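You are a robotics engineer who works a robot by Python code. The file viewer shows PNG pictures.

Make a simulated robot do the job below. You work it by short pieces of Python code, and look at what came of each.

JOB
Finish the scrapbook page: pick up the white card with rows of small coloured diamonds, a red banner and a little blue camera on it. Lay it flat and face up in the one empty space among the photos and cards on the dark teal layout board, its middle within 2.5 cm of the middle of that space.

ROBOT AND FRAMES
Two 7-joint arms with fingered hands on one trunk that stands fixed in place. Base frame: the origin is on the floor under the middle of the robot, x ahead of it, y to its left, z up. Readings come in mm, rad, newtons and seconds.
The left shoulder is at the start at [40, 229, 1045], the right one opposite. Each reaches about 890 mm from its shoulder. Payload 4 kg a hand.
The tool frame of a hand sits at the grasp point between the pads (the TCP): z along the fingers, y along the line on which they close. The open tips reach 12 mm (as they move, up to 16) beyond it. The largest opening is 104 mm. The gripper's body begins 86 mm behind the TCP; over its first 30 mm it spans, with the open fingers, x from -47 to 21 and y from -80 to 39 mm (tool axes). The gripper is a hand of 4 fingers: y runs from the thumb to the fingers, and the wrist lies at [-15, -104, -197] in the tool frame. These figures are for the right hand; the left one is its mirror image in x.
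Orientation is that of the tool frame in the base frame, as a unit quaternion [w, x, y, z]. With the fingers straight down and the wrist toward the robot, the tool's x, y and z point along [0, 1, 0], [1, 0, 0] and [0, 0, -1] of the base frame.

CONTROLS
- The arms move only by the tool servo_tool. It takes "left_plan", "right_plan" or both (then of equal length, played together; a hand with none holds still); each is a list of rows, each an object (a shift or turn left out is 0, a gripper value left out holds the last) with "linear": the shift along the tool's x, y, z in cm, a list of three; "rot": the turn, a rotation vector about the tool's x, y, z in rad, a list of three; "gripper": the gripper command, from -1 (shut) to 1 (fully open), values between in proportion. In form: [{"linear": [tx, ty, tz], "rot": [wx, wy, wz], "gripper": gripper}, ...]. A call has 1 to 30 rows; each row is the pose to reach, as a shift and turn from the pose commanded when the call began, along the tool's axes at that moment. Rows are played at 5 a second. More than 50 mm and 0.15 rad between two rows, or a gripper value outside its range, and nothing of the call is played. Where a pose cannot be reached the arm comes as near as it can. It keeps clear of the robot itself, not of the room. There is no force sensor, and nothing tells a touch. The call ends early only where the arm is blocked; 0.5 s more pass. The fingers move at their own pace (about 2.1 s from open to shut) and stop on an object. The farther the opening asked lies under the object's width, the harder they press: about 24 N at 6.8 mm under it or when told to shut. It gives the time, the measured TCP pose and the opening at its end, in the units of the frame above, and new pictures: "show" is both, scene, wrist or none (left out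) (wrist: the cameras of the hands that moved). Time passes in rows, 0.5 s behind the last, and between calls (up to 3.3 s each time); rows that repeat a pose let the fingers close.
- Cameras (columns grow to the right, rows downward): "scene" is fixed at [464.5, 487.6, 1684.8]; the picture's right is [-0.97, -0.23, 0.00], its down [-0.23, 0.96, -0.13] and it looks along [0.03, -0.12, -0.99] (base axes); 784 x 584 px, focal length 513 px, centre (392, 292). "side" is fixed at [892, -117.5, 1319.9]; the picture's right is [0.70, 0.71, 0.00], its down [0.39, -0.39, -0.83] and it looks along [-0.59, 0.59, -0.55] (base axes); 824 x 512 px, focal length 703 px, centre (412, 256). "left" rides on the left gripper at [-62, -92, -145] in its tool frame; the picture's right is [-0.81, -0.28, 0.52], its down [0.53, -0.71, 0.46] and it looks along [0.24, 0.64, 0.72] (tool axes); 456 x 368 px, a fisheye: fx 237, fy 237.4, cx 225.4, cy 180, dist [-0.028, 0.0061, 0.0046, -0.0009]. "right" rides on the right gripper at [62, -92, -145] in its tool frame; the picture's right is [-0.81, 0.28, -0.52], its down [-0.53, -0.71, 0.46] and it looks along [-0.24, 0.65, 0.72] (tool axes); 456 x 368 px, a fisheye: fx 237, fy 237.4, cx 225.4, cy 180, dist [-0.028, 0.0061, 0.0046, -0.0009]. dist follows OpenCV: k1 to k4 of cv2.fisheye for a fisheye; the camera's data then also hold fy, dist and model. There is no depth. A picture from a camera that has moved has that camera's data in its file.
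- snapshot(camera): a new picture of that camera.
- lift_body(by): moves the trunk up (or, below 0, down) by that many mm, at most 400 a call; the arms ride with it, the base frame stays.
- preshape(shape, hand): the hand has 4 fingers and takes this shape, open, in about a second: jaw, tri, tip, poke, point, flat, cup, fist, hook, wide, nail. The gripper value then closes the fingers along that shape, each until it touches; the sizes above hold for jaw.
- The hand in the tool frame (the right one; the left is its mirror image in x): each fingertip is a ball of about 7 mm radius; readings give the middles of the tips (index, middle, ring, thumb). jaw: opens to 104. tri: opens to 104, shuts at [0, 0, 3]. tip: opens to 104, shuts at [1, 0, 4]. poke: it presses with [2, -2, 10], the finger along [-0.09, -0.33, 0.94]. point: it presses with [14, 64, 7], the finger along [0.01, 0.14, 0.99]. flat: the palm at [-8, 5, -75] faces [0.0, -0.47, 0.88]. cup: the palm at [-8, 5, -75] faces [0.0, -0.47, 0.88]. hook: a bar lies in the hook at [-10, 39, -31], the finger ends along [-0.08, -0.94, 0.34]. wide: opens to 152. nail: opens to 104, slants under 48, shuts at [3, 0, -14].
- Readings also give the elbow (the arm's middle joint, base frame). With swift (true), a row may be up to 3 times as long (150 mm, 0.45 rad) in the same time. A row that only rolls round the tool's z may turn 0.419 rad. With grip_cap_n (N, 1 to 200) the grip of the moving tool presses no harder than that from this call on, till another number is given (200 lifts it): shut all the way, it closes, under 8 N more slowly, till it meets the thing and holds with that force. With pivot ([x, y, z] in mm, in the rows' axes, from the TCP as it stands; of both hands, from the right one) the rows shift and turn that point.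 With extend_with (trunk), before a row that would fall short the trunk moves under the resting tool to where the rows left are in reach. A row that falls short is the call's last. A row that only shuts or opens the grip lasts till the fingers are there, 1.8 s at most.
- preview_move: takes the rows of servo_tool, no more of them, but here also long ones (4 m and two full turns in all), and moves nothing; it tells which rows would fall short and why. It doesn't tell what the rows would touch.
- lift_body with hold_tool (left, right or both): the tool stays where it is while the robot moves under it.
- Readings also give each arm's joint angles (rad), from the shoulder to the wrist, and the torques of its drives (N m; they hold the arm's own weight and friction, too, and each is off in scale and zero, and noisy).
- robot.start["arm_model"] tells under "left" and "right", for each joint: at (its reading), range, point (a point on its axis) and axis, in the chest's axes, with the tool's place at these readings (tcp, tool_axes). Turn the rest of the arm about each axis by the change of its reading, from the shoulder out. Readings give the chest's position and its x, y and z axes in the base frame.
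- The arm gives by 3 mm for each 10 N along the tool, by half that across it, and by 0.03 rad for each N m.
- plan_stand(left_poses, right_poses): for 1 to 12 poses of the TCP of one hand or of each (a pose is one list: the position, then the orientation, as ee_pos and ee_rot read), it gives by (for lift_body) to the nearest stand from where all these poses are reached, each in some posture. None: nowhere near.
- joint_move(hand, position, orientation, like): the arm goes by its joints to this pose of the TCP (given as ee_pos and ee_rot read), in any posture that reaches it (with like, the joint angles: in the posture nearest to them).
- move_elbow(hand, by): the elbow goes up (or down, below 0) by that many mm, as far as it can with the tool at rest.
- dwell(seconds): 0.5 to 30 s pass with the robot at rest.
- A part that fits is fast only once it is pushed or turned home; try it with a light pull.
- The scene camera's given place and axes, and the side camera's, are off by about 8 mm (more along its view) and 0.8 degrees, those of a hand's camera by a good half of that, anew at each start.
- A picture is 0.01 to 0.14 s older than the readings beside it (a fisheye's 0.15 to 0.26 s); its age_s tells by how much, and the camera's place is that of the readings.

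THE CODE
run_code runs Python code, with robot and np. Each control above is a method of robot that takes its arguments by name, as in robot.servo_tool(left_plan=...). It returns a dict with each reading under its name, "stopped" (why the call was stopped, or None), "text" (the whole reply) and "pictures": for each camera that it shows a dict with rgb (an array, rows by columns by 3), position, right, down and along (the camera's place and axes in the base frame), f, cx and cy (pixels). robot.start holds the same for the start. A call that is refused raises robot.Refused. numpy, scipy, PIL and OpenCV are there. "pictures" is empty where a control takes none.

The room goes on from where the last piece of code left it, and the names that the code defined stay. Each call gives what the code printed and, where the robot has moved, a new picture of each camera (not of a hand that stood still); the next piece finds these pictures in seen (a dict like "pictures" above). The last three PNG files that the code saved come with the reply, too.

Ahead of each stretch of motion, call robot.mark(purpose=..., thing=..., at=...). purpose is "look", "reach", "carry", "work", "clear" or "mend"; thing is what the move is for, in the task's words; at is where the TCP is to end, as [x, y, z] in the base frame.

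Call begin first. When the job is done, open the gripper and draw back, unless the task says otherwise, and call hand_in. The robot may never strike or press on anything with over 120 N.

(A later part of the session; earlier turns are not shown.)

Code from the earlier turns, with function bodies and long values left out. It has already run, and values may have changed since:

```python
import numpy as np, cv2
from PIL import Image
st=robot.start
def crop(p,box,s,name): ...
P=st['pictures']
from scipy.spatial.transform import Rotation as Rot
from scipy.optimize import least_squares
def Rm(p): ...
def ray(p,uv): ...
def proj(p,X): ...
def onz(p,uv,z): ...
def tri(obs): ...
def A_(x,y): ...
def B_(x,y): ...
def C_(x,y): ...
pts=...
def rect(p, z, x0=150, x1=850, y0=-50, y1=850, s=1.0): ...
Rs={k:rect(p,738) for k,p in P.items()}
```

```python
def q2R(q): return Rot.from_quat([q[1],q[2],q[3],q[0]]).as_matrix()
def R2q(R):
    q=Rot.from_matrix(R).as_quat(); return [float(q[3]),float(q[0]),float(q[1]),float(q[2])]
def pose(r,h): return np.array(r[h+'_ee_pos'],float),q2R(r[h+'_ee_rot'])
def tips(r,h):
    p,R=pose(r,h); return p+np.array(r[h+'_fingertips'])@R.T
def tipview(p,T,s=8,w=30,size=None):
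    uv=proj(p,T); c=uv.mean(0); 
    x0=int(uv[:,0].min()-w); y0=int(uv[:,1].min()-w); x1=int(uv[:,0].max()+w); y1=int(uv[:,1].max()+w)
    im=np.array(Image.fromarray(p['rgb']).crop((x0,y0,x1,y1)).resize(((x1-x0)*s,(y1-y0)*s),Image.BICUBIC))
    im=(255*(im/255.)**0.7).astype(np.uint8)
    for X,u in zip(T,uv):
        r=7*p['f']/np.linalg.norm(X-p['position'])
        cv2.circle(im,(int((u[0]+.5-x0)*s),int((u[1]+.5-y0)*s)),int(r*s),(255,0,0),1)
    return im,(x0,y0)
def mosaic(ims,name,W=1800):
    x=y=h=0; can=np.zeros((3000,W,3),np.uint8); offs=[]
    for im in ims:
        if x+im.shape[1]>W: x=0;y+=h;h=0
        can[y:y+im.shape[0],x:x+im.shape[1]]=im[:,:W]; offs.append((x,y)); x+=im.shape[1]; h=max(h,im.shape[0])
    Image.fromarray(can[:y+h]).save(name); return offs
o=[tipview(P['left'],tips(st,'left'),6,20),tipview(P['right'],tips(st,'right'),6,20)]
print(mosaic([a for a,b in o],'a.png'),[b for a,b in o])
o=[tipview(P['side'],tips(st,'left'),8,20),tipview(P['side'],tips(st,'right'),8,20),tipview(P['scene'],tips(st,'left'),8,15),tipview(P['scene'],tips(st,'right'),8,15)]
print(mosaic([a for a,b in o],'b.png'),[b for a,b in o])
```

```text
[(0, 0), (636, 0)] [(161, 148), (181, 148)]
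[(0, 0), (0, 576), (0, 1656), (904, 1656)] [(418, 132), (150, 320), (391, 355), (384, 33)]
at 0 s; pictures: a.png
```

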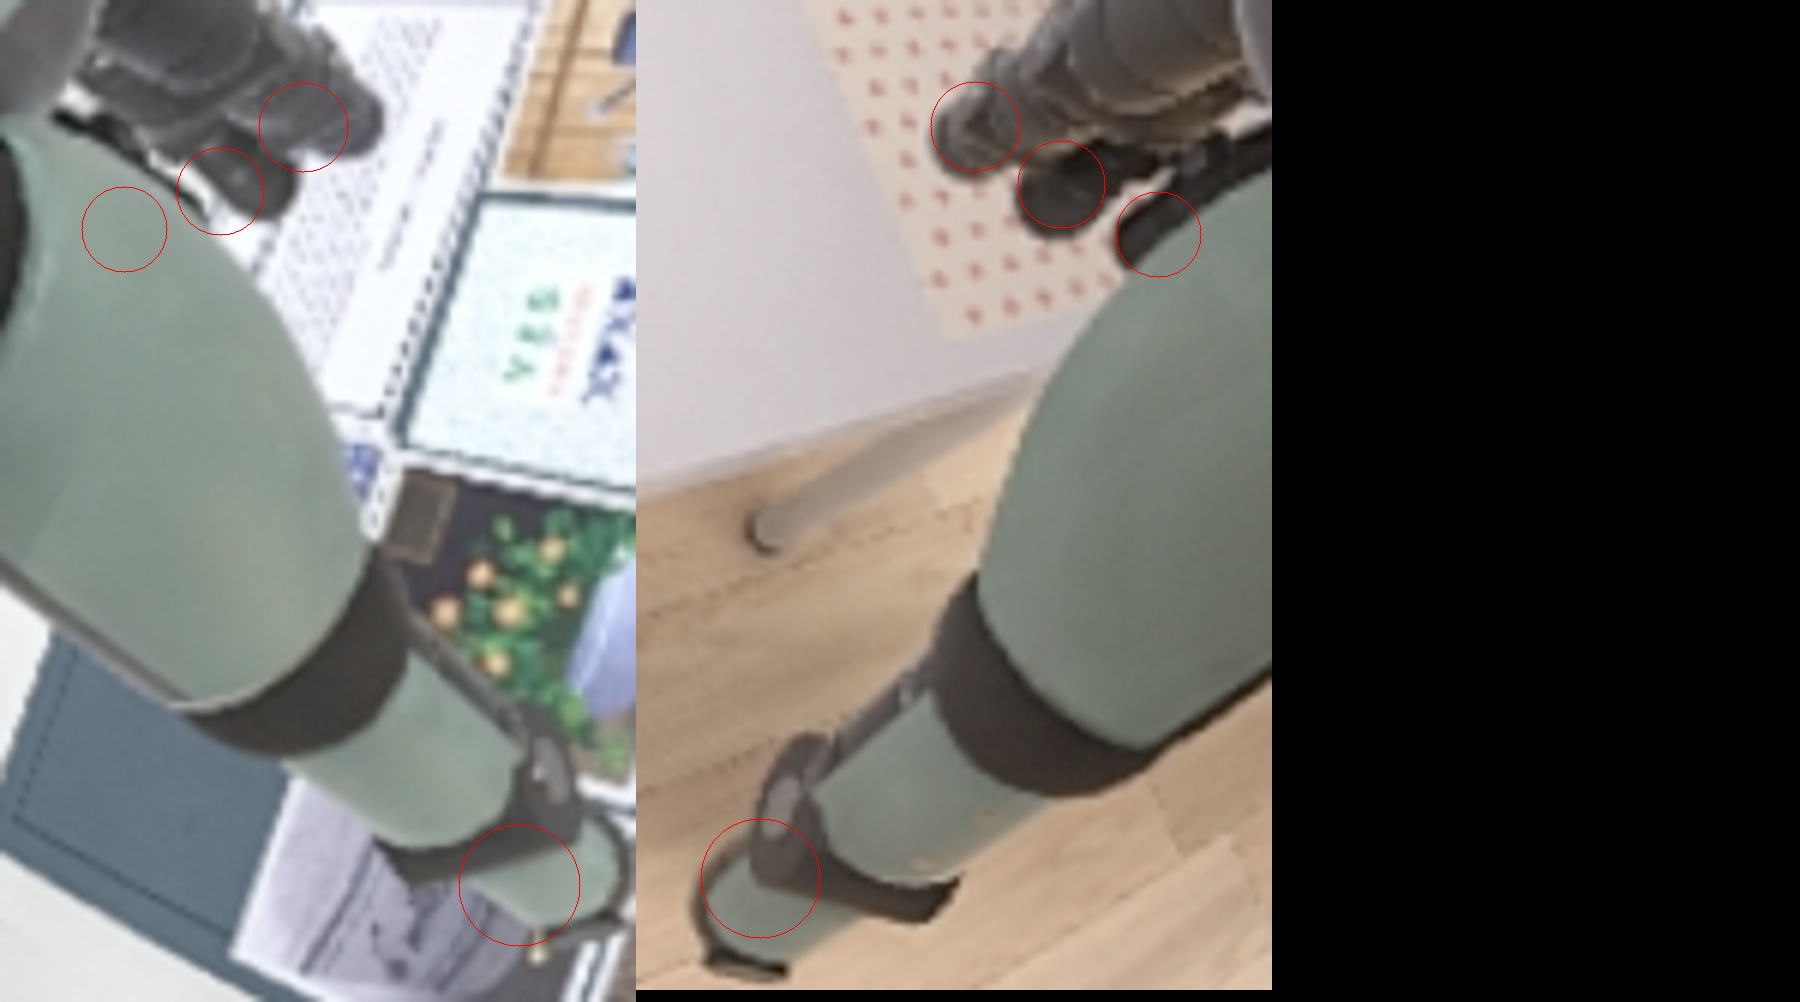

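View /workdir/runs/start0/b.png

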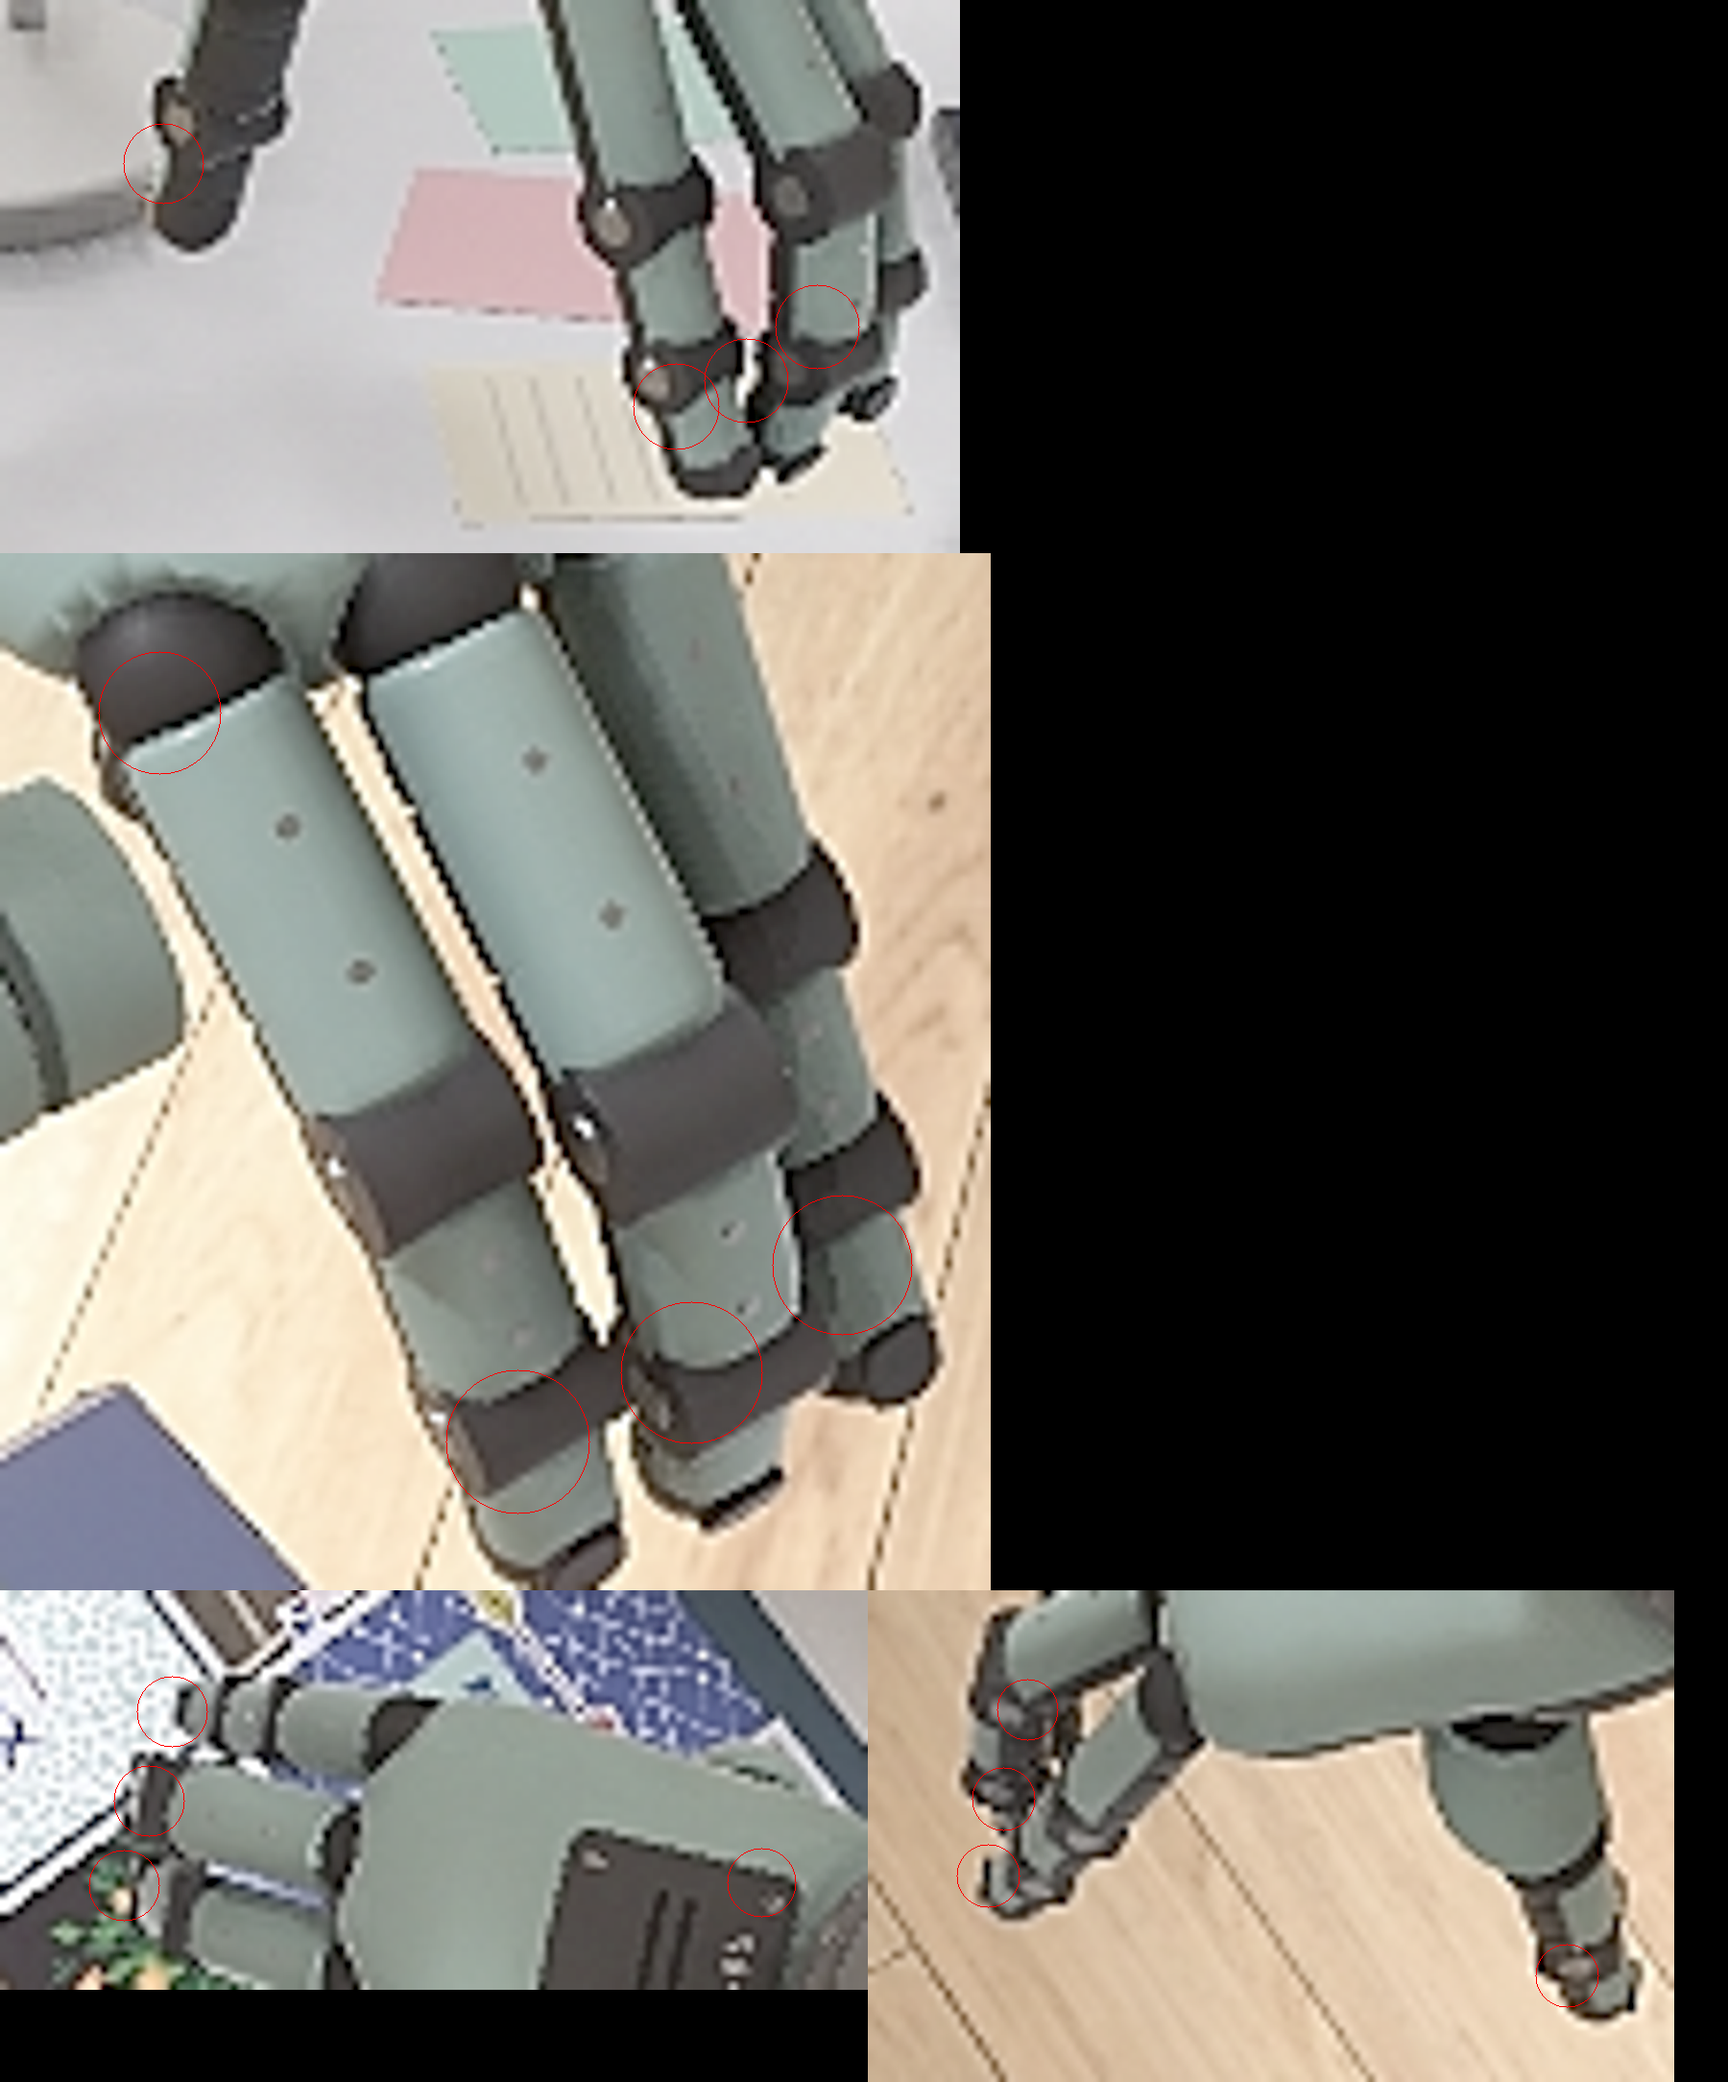

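```python
cams=['scene','side','left','right']
CORR={c:np.zeros(6) for c in cams}   # in camera axes: shift(mm), rotvec
def cor(p,c,d=None):
    d=CORR[c] if d is None else d
    R=Rm(p); q=dict(p); q['position']=p['position']+R@d[:3]; R2=R@Rot.from_rotvec(d[3:]).as_matrix()
    q['right'],q['down'],q['along']=R2.T; return q
Z=738.
X1,Y1=850,850
def gray(im):
    g=im.astype(np.float32); return g-cv2.GaussianBlur(g,(0,0),8)
def px2w(c,r): return np.array([X1-r,Y1-c])
ref_pts=None
def match(pref,p,centers,w=20,sr=22,thr=0.8,blur=1.2):
    A=cv2.GaussianBlur(gray(rect(pref,Z)),(0,0),blur); B=cv2.GaussianBlur(gray(rect(p,Z)),(0,0),blur)
    out={}
    for i,(x,y) in enumerate(centers):
        r=int(round(X1-x)); c=int(round(Y1-y))
        if r-w-sr<0 or c-w-sr<0 or r+w+sr>=A.shape[0] or c+w+sr>=A.shape[1]: continue
        T=A[r-w:r+w+1,c-w:c+w+1]
        if T.std()<5: continue
        S=cv2.matchTemplate(B[r-w-sr:r+w+sr+1,c-w-sr:c+w+sr+1],T,cv2.TM_CCOEFF_NORMED)
        j,k=np.unravel_index(S.argmax(),S.shape)
        if S[j,k]<thr or min(j,k)==0 or max(j,k)==2*sr: continue
        dj=.5*(S[j-1,k]-S[j+1,k])/(S[j-1,k]-2*S[j,k]+S[j+1,k]); dk=.5*(S[j,k-1]-S[j,k+1])/(S[j,k-1]-2*S[j,k]+S[j,k+1])
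        W=np.array([X1-(r+j-sr+dj),Y1-(c+k-sr+dk),Z])
        out[i]=proj(p,W)[0]
    return out
# feature centres from the scene picture (textured, corner-like, on board / card / flat sheets)
g=cv2.cvtColor(rect(P['scene'],Z),cv2.COLOR_RGB2GRAY)
mask=np.zeros_like(g)
cv2.fillPoly(mask,[np.array([[297,175],[552,391],[380,600],[375,470],[345,415],[285,425],[265,590],[78,432]])],255)
cv2.fillPoly(mask,[np.array([[528,225],[598,292],[549,338],[482,272]])],255)
cv2.circle(mask,(295,68),8,255,-1); cv2.circle(mask,(795,72),8,255,-1)
f=cv2.goodFeaturesToTrack(cv2.GaussianBlur(g,(0,0),1.5),200,0.002,18,mask=mask,blockSize=9)[:,0]
cent=np.array([px2w(*np.round(u)) for u in f]); print(len(cent))
ref_uv=proj(P['scene'],np.c_[cent,np.full(len(cent),Z)])
tipobs=[]
def addtip(c,p,X,off,s=1.0): tipobs.append((c,p,X,proj(p,X)[0]+np.array(off),s))
TL,TR=tips(st,'left'),tips(st,'right')
addtip('side',P['side'],TL[3],(3.6,6.1));addtip('side',P['side'],TL[0],(4.4,6.4))
addtip('side',P['side'],TR[2],(3.4,10.2),1.3);addtip('side',P['side'],TR[0],(3,8.9),1.3);addtip('side',P['side'],TR[1],(1.8,10.8),1.3)
addtip('scene',P['scene'],TR[3],(4.4,1.7),.8);addtip('scene',P['scene'],TR[0],(3.6,1.4),.8);addtip('scene',P['scene'],TL[0],(4.9,.5))
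addtip('left',P['left'],TL[0],(6.2,-1.7));addtip('left',P['left'],TL[1],(5.8,-2.3));addtip('left',P['left'],TL[3],(8.2,-2.2),1.5)
addtip('right',P['right'],TR[0],(0,1.5));addtip('right',P['right'],TR[1],(-.7,1.8));addtip('right',P['right'],TR[3],(-1.3,4.5),1.5)
views=[('side',P['side']),('left',P['left']),('right',P['right'])]
def BA(views,sr=22,its=2,valid=None):
    global Z
    for it in range(its):
        pr=cor(P['scene'],'scene')
        cen=np.array([onz(pr,u,Z)[:2] for u in ref_uv]); cen=np.round(cen)
        ruv=proj(pr,np.c_[cen,np.full(len(cen),Z)])
        M=[]
        for vi,(c,p) in enumerate(views):
            m=match(pr,cor(p,c),cen,sr=sr if it==0 else 6)
            if valid: m={i:u for i,u in m.items() if valid(vi,cen[i])}
            M.append(m)
        nv=len(views)
        def res(x,show=False):
            D={c:x[6*i:6*i+6] for i,c in enumerate(cams)}; z=x[24]
            ps=cor(P['scene'],'scene',D['scene'])
            d=np.c_[(ruv[:,0]-ps['cx'])/ps['f'],(ruv[:,1]-ps['cy'])/ps['f'],np.ones(len(ruv))]@Rm(ps).T
            W=ps['position']+d*((z-ps['position'][2])/d[:,2])[:,None]
            r=[]
            for vi,((c,p),m) in enumerate(zip(views,M)):
                dv=x[25+6*vi:31+6*vi]
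                r.append(dv/np.array([.5,.5,.5,.002,.002,.002])*(1 if c in('left','right') else 100))
                if not m: continue
                e=proj(cor(p,c,D[c]+dv),W[list(m)])-np.array(list(m.values()))
                if show: print(c,len(m),np.median(np.abs(e)).round(2),dv.round(3))
                e=e.ravel()/.5; r.append(np.sign(e)*np.sqrt(2*(np.sqrt(1+e**2)-1)))
            for c,p,X,uv,s in tipobs:
                e=(proj(cor(p,c,D[c]),X)[0]-uv); r.append(e/s)
                if show: print('  tip',c,e.round(1),end='')
            for c in cams:
                k=1 if c in('scene','side') else .55
                r.append(D[c]/(k*np.array([6,6,10,.01,.01,.01])))
            return np.concatenate(r)
        s=least_squares(res,np.r_[np.concatenate([CORR[c] for c in cams]),Z,np.zeros(6*nv)],x_scale='jac')
        for i,c in enumerate(cams): CORR[c]=s.x[6*i:6*i+6]
        Z=s.x[24]
    res(s.x,True); C=np.linalg.inv(s.jac.T@s.jac)
    print('\nZ',Z,'+-',C[24,24]**.5)
    for c in cams: print(c,CORR[c].round(4))
    return s
s=BA(views,its=3)
Rs={k:rect(cor(p,k),Z) for k,p in P.items()}
Image.fromarray(np.vstack([np.hstack([Rs['scene'],Rs['side']]),np.hstack([Rs['left'],Rs['right']])])).save('a.png')
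```

```text
174
side 162 0.07 [ 0.  0.  0. -0.  0. -0.]
left 112 0.12 [ 0.183  0.088 -0.155 -0.001  0.001  0.   ]
right 26 0.09 [ 0.153 -0.176 -0.11   0.001  0.001  0.   ]
  tip side [ 0.4 -1.6]  tip side [-0.1 -1. ]  tip side [-1.5  0.2]  tip side [-0.7  1.1]  tip side [ 0.3 -0.6]  tip scene [-1.3 -0.1]  tip scene [-0.   0.8]  tip scene [ 0.8 -0.5]  tip left [-0.5  0.1]  tip left [-0.2  0.6]  tip left [-0.8 -1.7]  tip right [-0.8  0.7]  tip right [-0.   0.4]  tip right [ 0.6 -1.2]
Z 743.646980919025 +- 0.7087731309575963
scene [-8.4026e+00  1.7117e+00 -4.6242e+00  3.4000e-03  7.0000e-04  6.4000e-03]
side [-8.9220e-01 -7.7682e+00  3.8796e+00 -1.6000e-03 -4.0000e-03 -4.6000e-03]
left [-5.2182e+00  4.9200e-01 -2.6723e+00 -5.2000e-03  5.0000e-04  6.0000e-04]
right [ 4.0400e-01 -2.0263e+00  9.3600e-01  4.0000e-04  1.8000e-03  2.7000e-03]
at 0 s; pictures: a.png
```

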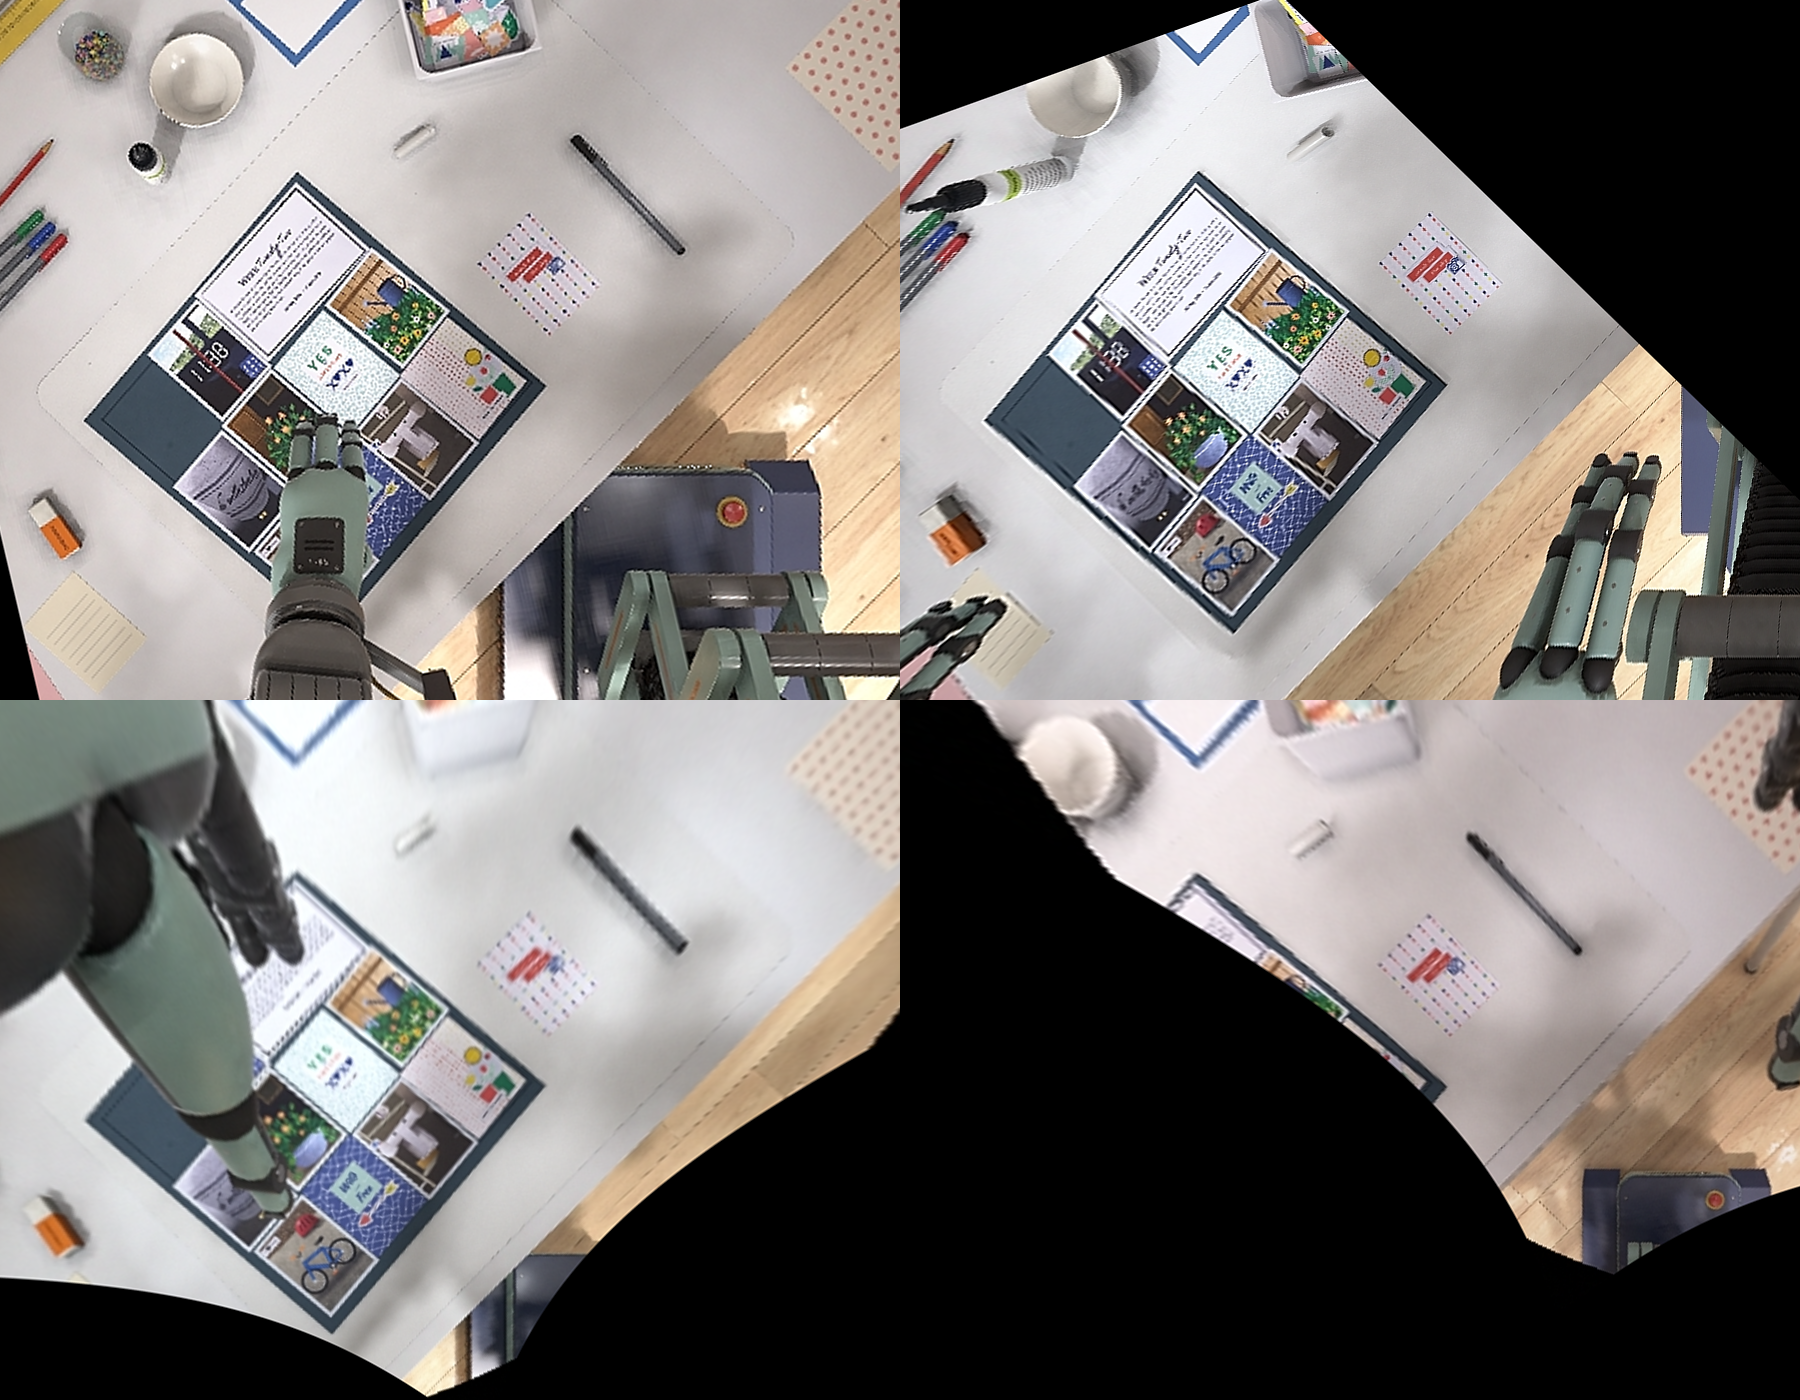

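```python
ang=np.radians(45.3); N=np.array([np.cos(ang),np.sin(ang),0]); U=np.array([-np.sin(ang),np.cos(ang),0]); UP=np.array([0,0,1.])
def W_(n,u,z): return n*N+u*U+z*UP
def NU(X): X=np.asarray(X); return np.array([X@N,X@U,X[...,2]]).T
def rectT(p,z,n0,n1,u0,u1,s=3,grid=20):
    ns=n1-(np.arange(int((n1-n0)*s)))/s; us=u1-(np.arange(int((u1-u0)*s)))/s
    A,B=np.meshgrid(ns,us,indexing='ij'); W=A.reshape(-1,1)*N+B.reshape(-1,1)*U+z*UP
    uv=proj(p,W).astype(np.float32)
    c=(W-p['position'])@Rm(p); uv[c[:,2]<0.2*np.linalg.norm(c,axis=1)]=-100
    im=cv2.remap(p['rgb'],uv[:,0].reshape(A.shape),uv[:,1].reshape(A.shape),cv2.INTER_CUBIC).copy()
    if grid:
        for n in np.arange(np.ceil(n0/grid)*grid,n1,grid):
            y=int(round((n1-n)*s)); cv2.line(im,(0,y),(10,y),(255,0,0),1); cv2.putText(im,'%d'%n,(12,y+4),0,.4,(255,0,0),1)
        for u in np.arange(np.ceil(u0/grid)*grid,u1,grid):
            x=int(round((u1-u)*s)); cv2.line(im,(x,0),(x,10),(255,0,0),1); cv2.putText(im,'%d'%u,(x-14,22),0,.4,(255,0,0),1)
    return im
mosaic([rectT(cor(P[c],c),Z,400,700,-300,-100,3) for c in ['scene','side','right']],'a.png')
mosaic([rectT(cor(P[c],c),Z,700,880,100,260,5) for c in ['scene','side']],'b.png')
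```

```text
at 0 s; pictures: a.png, b.png
```

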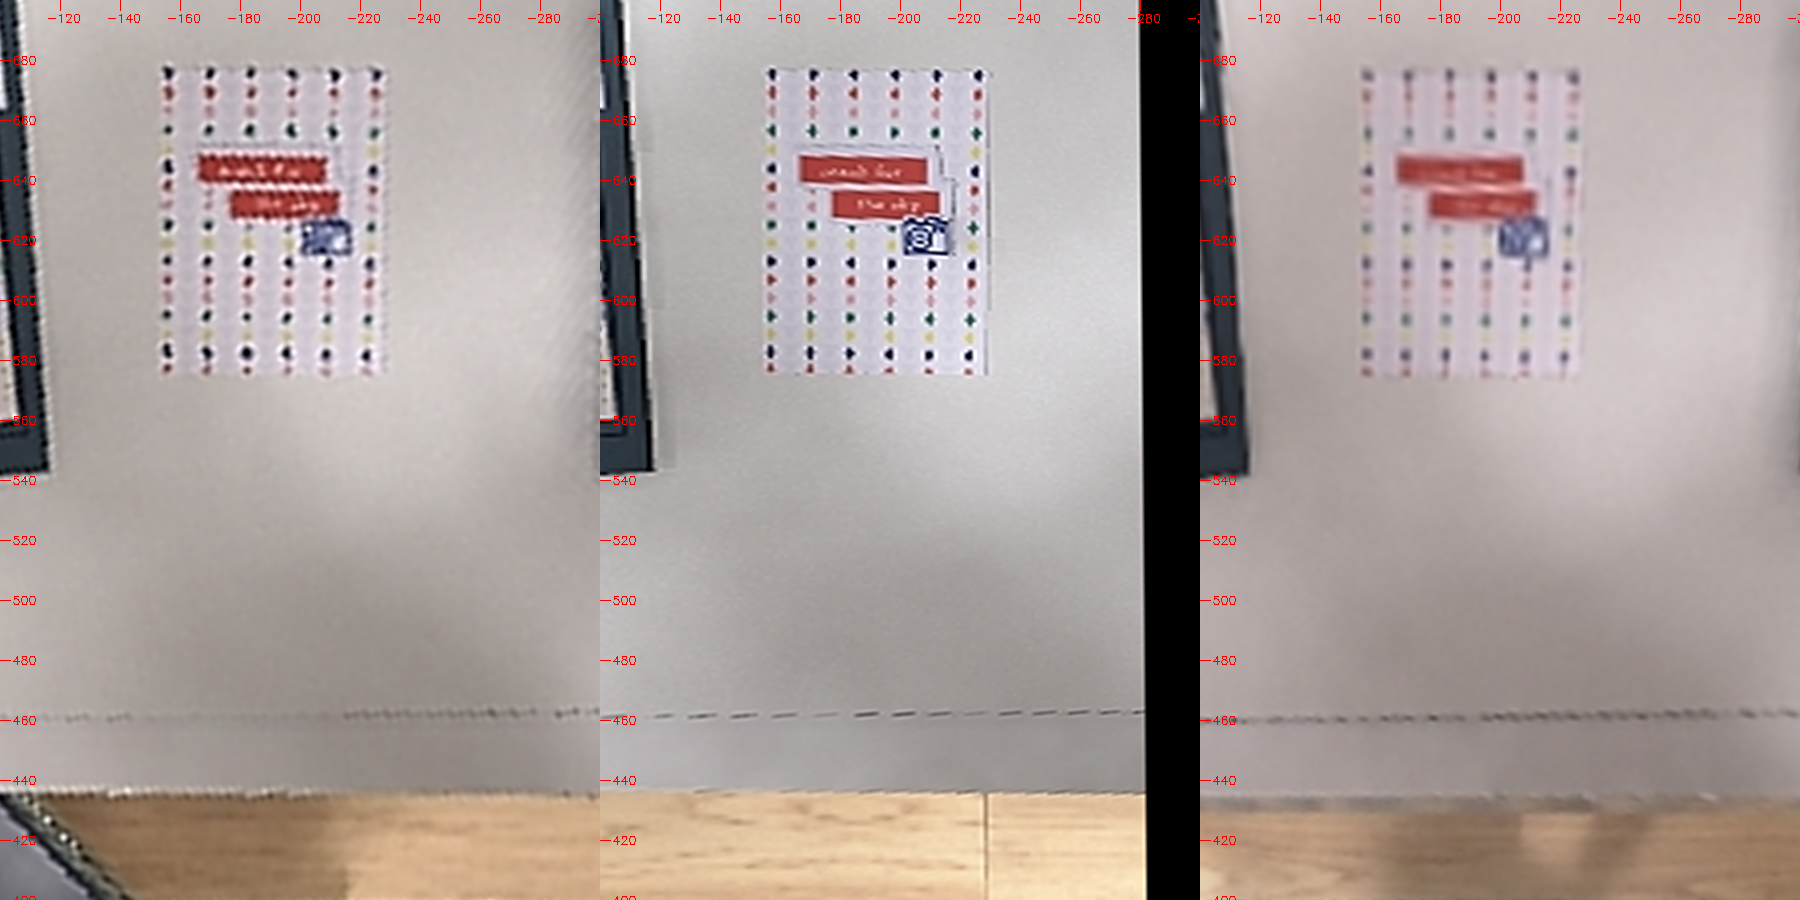

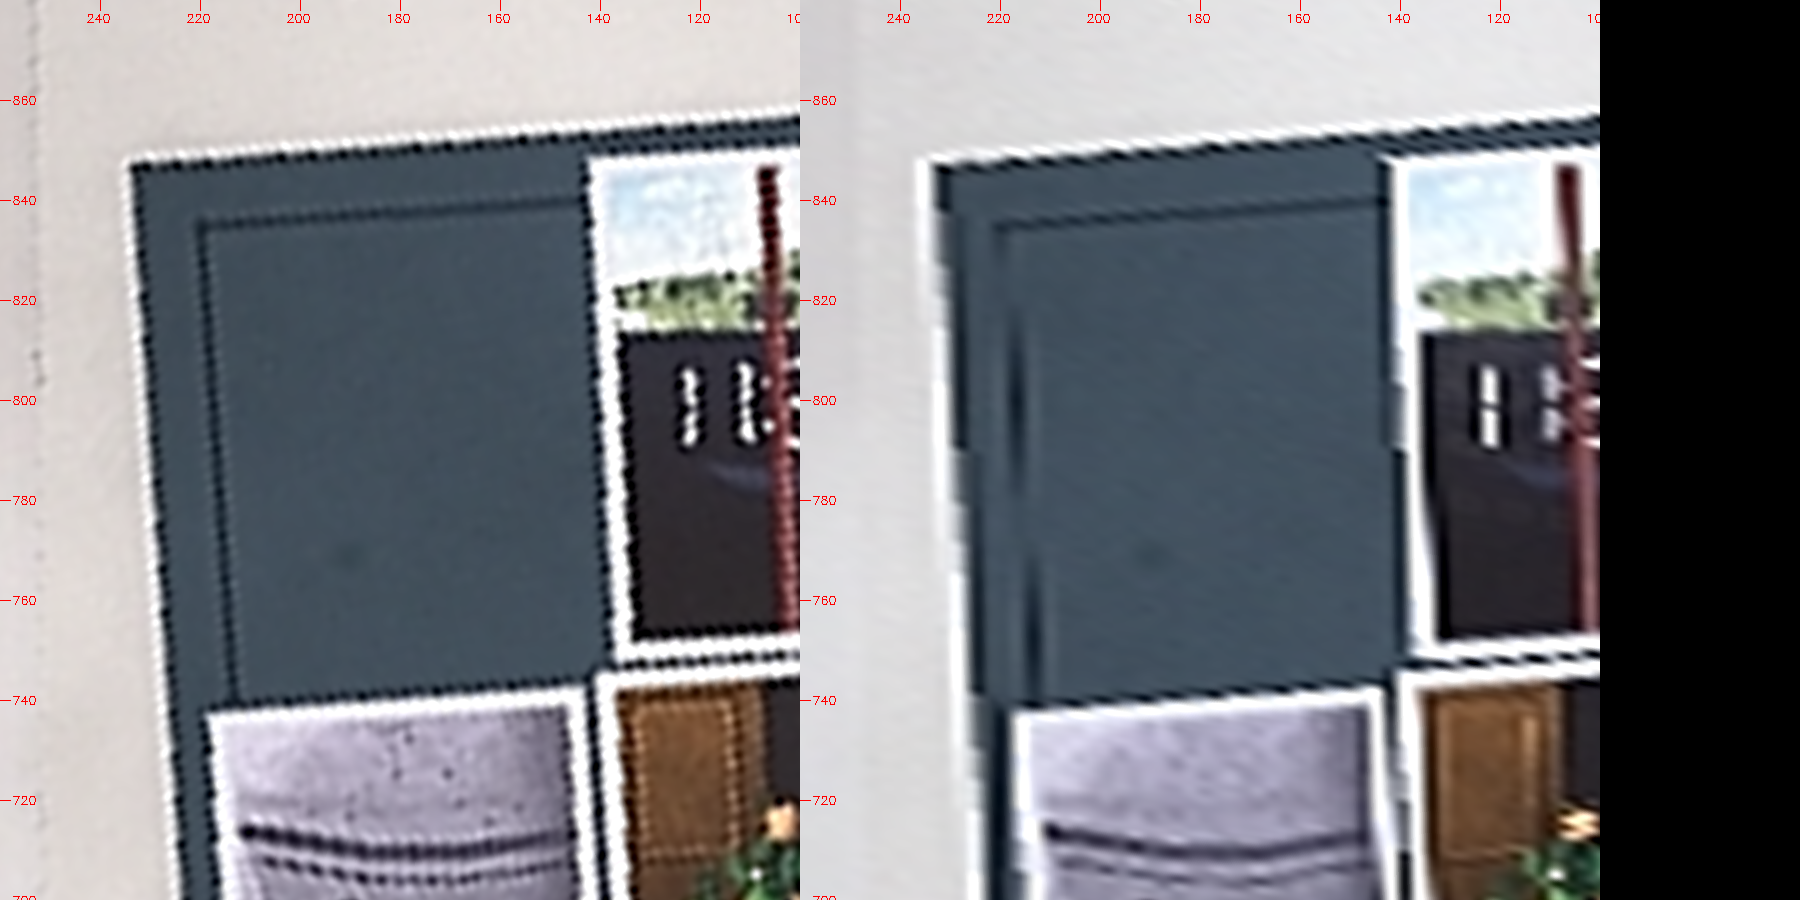

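```python
AM=st['arm_model']
def chest(r): return np.array(r['chest position'],float),np.array(r['chest axes'],float).T
def FK(h,q,r=st,dz=0):
    m=AM[h]; R=np.eye(3); t=np.zeros(3); pts=[]
    for i in range(7):
        a=np.array(m['axis'][i]); a=a/np.linalg.norm(a); p0=np.array(m['point'][i])
        pts.append(R@p0+t)
        Ri=Rot.from_rotvec(a*(q[i]-m['at'][i])).as_matrix()
        t=R@(p0-Ri@p0)+t; R=R@Ri
    cp,cR=chest(r); cp=cp+UP*dz
    return cp+cR@(R@np.array(m['tcp'])+t), cR@R@np.array(m['tool_axes']).T, np.array([cp+cR@x for x in pts])
print(FK('left',st['left_joint angles']))
def IK(h,p,R,q0,r=st,dz=0,w=0.5):
    lo,hi=np.array(AM[h]['range']).T
    def res(q):
        a,b,_=FK(h,q,r,dz); return np.r_[a-p,200*Rot.from_matrix(R.T@b).as_rotvec(),w*(q-q0)]
    s=least_squares(res,np.clip(q0,lo+.03,hi-.03),bounds=(lo+.02,hi-.02)); return s.x,np.linalg.norm(s.fun[:6])
def frame(z,y):
    z=np.array(z,float);z/=np.linalg.norm(z);y=np.array(y,float);y=y-z*(y@z);y/=np.linalg.norm(y);return np.stack([np.cross(y,z),y,z],1)
def sols(h,p,R,dz=0,n=25):
    rng=np.random.default_rng(0); lo,hi=np.array(AM[h]['range']).T; out=[]
    for i in range(n):
        q,e=IK(h,p,R,rng.uniform(lo,hi),dz=dz,w=.05)
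        if e<1: out.append(q)
    for q in sorted(out,key=lambda q:q[4]): 
        pts=FK(h,q,dz=dz)[2]; print(q.round(2),'elbow',pts[3].round(),'wrist',pts[5].round())
Rdrag=frame(-UP,-U); Rup=frame(N,-UP); Rdn=frame(N,UP)
print('drag start'); sols('left',W_(660,-191,754),Rdrag,n=8)
print('pinch thumb up'); sols('left',W_(417,-191,745),Rup)
print('pinch thumb down'); sols('left',W_(417,-191,745),Rdn)
```

```text
(array([359.0608383 , 502.99162821, 925.0849272 ]), array([[-0.00276718,  0.99994186,  0.01027964],
       [ 1.00000045,  0.00279748,  0.00129469],
       [ 0.00142709,  0.01027893, -0.99994252]]), array([[  39.74362   ,  157.31047   , 1044.15153   ],
       [  39.71522   ,  228.31047   , 1044.15153   ],
       [  31.16559897,  318.07524774,  993.81943691],
       [  33.55574867,  539.41147939,  893.25364062],
       [ 110.67790717,  551.72593889,  964.13749769],
       [ 252.57841444,  517.46132563, 1121.23446928],
       [ 286.1544071 ,  517.54685277, 1077.74615824]]))
drag start
[ 0.7   0.21  0.32  1.42 -2.59  1.82  2.21] elbow [277. 309. 806.] wrist [536. 419. 951.]
[ 1.97  0.    2.55  1.42 -1.57 -1.03 -2.16] elbow [ 367.  246. 1156.] wrist [536. 419. 951.]
[ 1.92 -0.07  2.43  1.42 -1.46 -1.13 -2.15] elbow [ 372.  223. 1139.] wrist [536. 419. 951.]
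[ 1.97  0.85 -2.55  1.42 -0.51  0.48  2.18] elbow [ 271.  475. 1115.] wrist [536. 419. 951.]
[-1.13  2.34  0.51  1.42 -0.36  0.45  2.07] elbow [ 276.  467. 1126.] wrist [536. 419. 951.]
pinch thumb up
[ 1.77 -0.02 -2.42  2.06 -2.03  1.64  2.98] elbow [ 382.  202. 1089.] wrist [301.  11. 849.]
[ 1.77 -0.02 -2.42  2.06 -2.03  1.64  2.98] elbow [ 382.  202. 1089.] wrist [301.  11. 849.]
[ 0.13  0.02 -0.76  2.06 -0.9  -1.93 -2.02] elbow [106. 215. 705.] wrist [301.  11. 849.]
[ 0.18  0.07 -0.81  2.06 -0.84 -1.99 -1.97] elbow [122. 231. 708.] wrist [301.  11. 849.]
[-0.09 -0.27 -0.53  2.06  2.    1.59  0.91] elbow [ 36. 121. 715.] wrist [301.  11. 849.]
pinch thumb down
[-0.26 -0.31 -0.25  1.58 -2.7  -1.26  2.05] elbow [-15. 116. 722.] wrist [280.  32. 641.]
[-0.23 -0.22 -0.35  1.58 -2.58 -1.31  1.95] elbow [ -8. 144. 712.] wrist [280.  32. 641.]
[ 0.12  0.23 -0.99  1.58 -1.98 -1.79  1.56] elbow [ 97. 283. 707.] wrist [280.  32. 641.]
[ 0.3   0.32 -1.25  1.58 -1.81 -1.99  1.49] elbow [149. 308. 726.] wrist [280.  32. 641.]
[ 0.3   0.32 -1.25  1.58 -1.81 -1.99  1.49] elbow [149. 308. 726.] wrist [280.  32. 641.]
[ 0.3   0.32 -1.25  1.58 -1.81 -1.99  1.49] elbow [149. 308. 726.] wrist [280.  32. 641.]
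[ 0.3   0.32 -1.25  1.58 -1.81 -1.99  1.49] elbow [149. 308. 726.] wrist [280.  32. 641.]
[-0.27 -0.38 -0.18  1.58  0.34  1.23 -1.02] elbow [-18.  95. 730.] wrist [280.  32. 641.]
[-0.27 -0.38 -0.18  1.58  0.34  1.23 -1.02] elbow [-18.  95. 730.] wrist [280.  32. 641.]
[-0.27 -0.38 -0.18  1.58  0.34  1.23 -1.02] elbow [-18.  95. 730.] wrist [280.  32. 641.]
[-0.25 -0.29 -0.27  1.58  0.47  1.27 -1.11] elbow [-14. 122. 720.] wrist [280.  32. 641.]
[-0.18 -0.1  -0.48  1.58  0.72  1.4  -1.3 ] elbow [  6. 180. 703.] wrist [280.  32. 641.]
[ 0.03  0.17 -0.85  1.58  1.06  1.68 -1.53] elbow [ 70. 262. 701.] wrist [280.  32. 641.]
[ 0.3   0.32 -1.25  1.58  1.33  1.99 -1.65] elbow [149. 308. 726.] wrist [280.  32. 641.]
at 0 s; pictures: none, as the robot has not moved
```

```python
from scipy.spatial.transform import Slerp
CMD={h:pose(st,h) for h in('left','right')}
def rows(h,poses):
    p0,R0=CMD[h]; out=[]
    for t in poses:
        r={'linear':(R0.T@(t[0]-p0)/10).tolist(),'rot':Rot.from_matrix(R0.T@t[1]).as_rotvec().tolist()}
        if len(t)>2 and t[2] is not None: r['gripper']=float(t[2])
        out.append(r)
    return out
def yawv(d): return np.array([np.cos(np.radians(d)),np.sin(np.radians(d)),0])
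for kind,y in(('thumb up',-UP),('thumb down',UP)):
  for yaw in (45,25,10,0,-15):
    Rp=frame(yawv(yaw),y)
    seq=[(W_(660,-191,800),Rdrag),(W_(660,-191,754),Rdrag),(W_(485,-191,754),Rdrag),(W_(460,-191,790),Rdrag),(W_(380,-191,770),Rp),(W_(417,-191,745),Rp),(W_(450,-191,830),Rp)]
    r=robot.preview_move(left_plan=rows('left',seq))
    print(kind,yaw,r['text'],'\n')
print(r.keys())
```

```text
thumb up 45 every row is in reach
left fingertips at the last pose, as now bent (base frame): [[448.0, 192.0, 771.0], [460.0, 180.0, 770.0], [470.0, 165.0, 769.0], [451.0, 187.0, 888.0]] 

thumb up 25 every row is in reach
left fingertips at the last pose, as now bent (base frame): [[450.0, 192.0, 771.0], [458.0, 177.0, 770.0], [462.0, 160.0, 769.0], [452.0, 186.0, 888.0]] 

thumb up 10 every row is in reach
left fingertips at the last pose, as now bent (base frame): [[452.0, 192.0, 771.0], [456.0, 175.0, 770.0], [455.0, 158.0, 769.0], [452.0, 185.0, 888.0]] 

thumb up 0 left hand would fall short: row 5, 6, 7 (row 5: joint 4 at its end (1 is at the shoulder); short by 32.0 mm and 1.396 rad; the last pose is in reach with the trunk moved by 50.0 mm; with extend_with the robot looks for a place from which the rows are in reach)
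left fingertips at the last pose, as now bent (base frame): [[453.0, 191.0, 771.0], [454.0, 174.0, 770.0], [450.0, 157.0, 769.0], [452.0, 185.0, 888.0]] 

thumb up -15 left hand would fall short: row 5, 7 (row 5: joint 4 at its end (1 is at the shoulder); short by 23.0 mm and 0.977 rad; the last pose is in reach with the trunk moved by 50.0 mm; with extend_with the robot looks for a place from which the rows are in reach)
left fingertips at the last pose, as now bent (base frame): [[454.0, 190.0, 771.0], [451.0, 174.0, 770.0], [442.0, 158.0, 769.0], [452.0, 185.0, 888.0]] 

thumb down 45 left hand would fall short: row 5, 6, 7 (row 5: joint 4 at its end (1 is at the shoulder); short by 60.0 mm and 1.536 rad; the last pose is in reach with the trunk moved by -50.0 mm; with extend_with the robot looks for a place from which the rows are in reach)
left fingertips at the last pose, as now bent (base frame): [[456.0, 183.0, 887.0], [445.0, 196.0, 888.0], [430.0, 205.0, 889.0], [451.0, 187.0, 770.0]] 

thumb down 25 left hand would fall short: row 5, 6, 7 (row 5: joint 4 at its end (1 is at the shoulder); short by 57.0 mm and 1.326 rad; the last pose is in reach with the trunk moved by -50.0 mm; with extend_with the robot looks for a place from which the rows are in reach)
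left fingertips at the last pose, as now bent (base frame): [[455.0, 181.0, 887.0], [449.0, 197.0, 888.0], [438.0, 210.0, 889.0], [452.0, 186.0, 770.0]] 

thumb down 10 left hand would fall short: row 5, 6, 7 (row 5: the arm would meet the robot's body; short by 20.0 mm and 0.454 rad; another posture of the arm reaches the last pose; with extend_with the robot looks for a place from which the rows are in reach)
left fingertips at the last pose, as now bent (base frame): [[454.0, 180.0, 887.0], [452.0, 197.0, 888.0], [445.0, 213.0, 889.0], [452.0, 186.0, 770.0]] 

thumb down 0 left hand would fall short: row 5, 6, 7 (row 5: the arm would meet the robot's body; short by 22.0 mm and 0.471 rad; another posture of the arm reaches the last pose; with extend_with the robot looks for a place from which the rows are in reach)
left fingertips at the last pose, as now bent (base frame): [[453.0, 179.0, 887.0], [454.0, 196.0, 888.0], [450.0, 213.0, 889.0], [452.0, 185.0, 770.0]] 

thumb down -15 left hand would fall short: row 5 (row 5: the arm would meet the robot's body; short by 14.0 mm and 0.279 rad; another posture of the arm reaches the last pose; with extend_with the robot looks for a place from which the rows are in reach)
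left fingertips at the last pose, as now bent (base frame): [[451.0, 179.0, 887.0], [456.0, 195.0, 888.0], [457.0, 212.0, 889.0], [452.0, 185.0, 770.0]] 

dict_keys(['stopped', 'text', 'left hand would fall short', 'left fingertips at the last pose, as now bent (base frame)', 'pictures'])
at 0 s; pictures: scene, side
```

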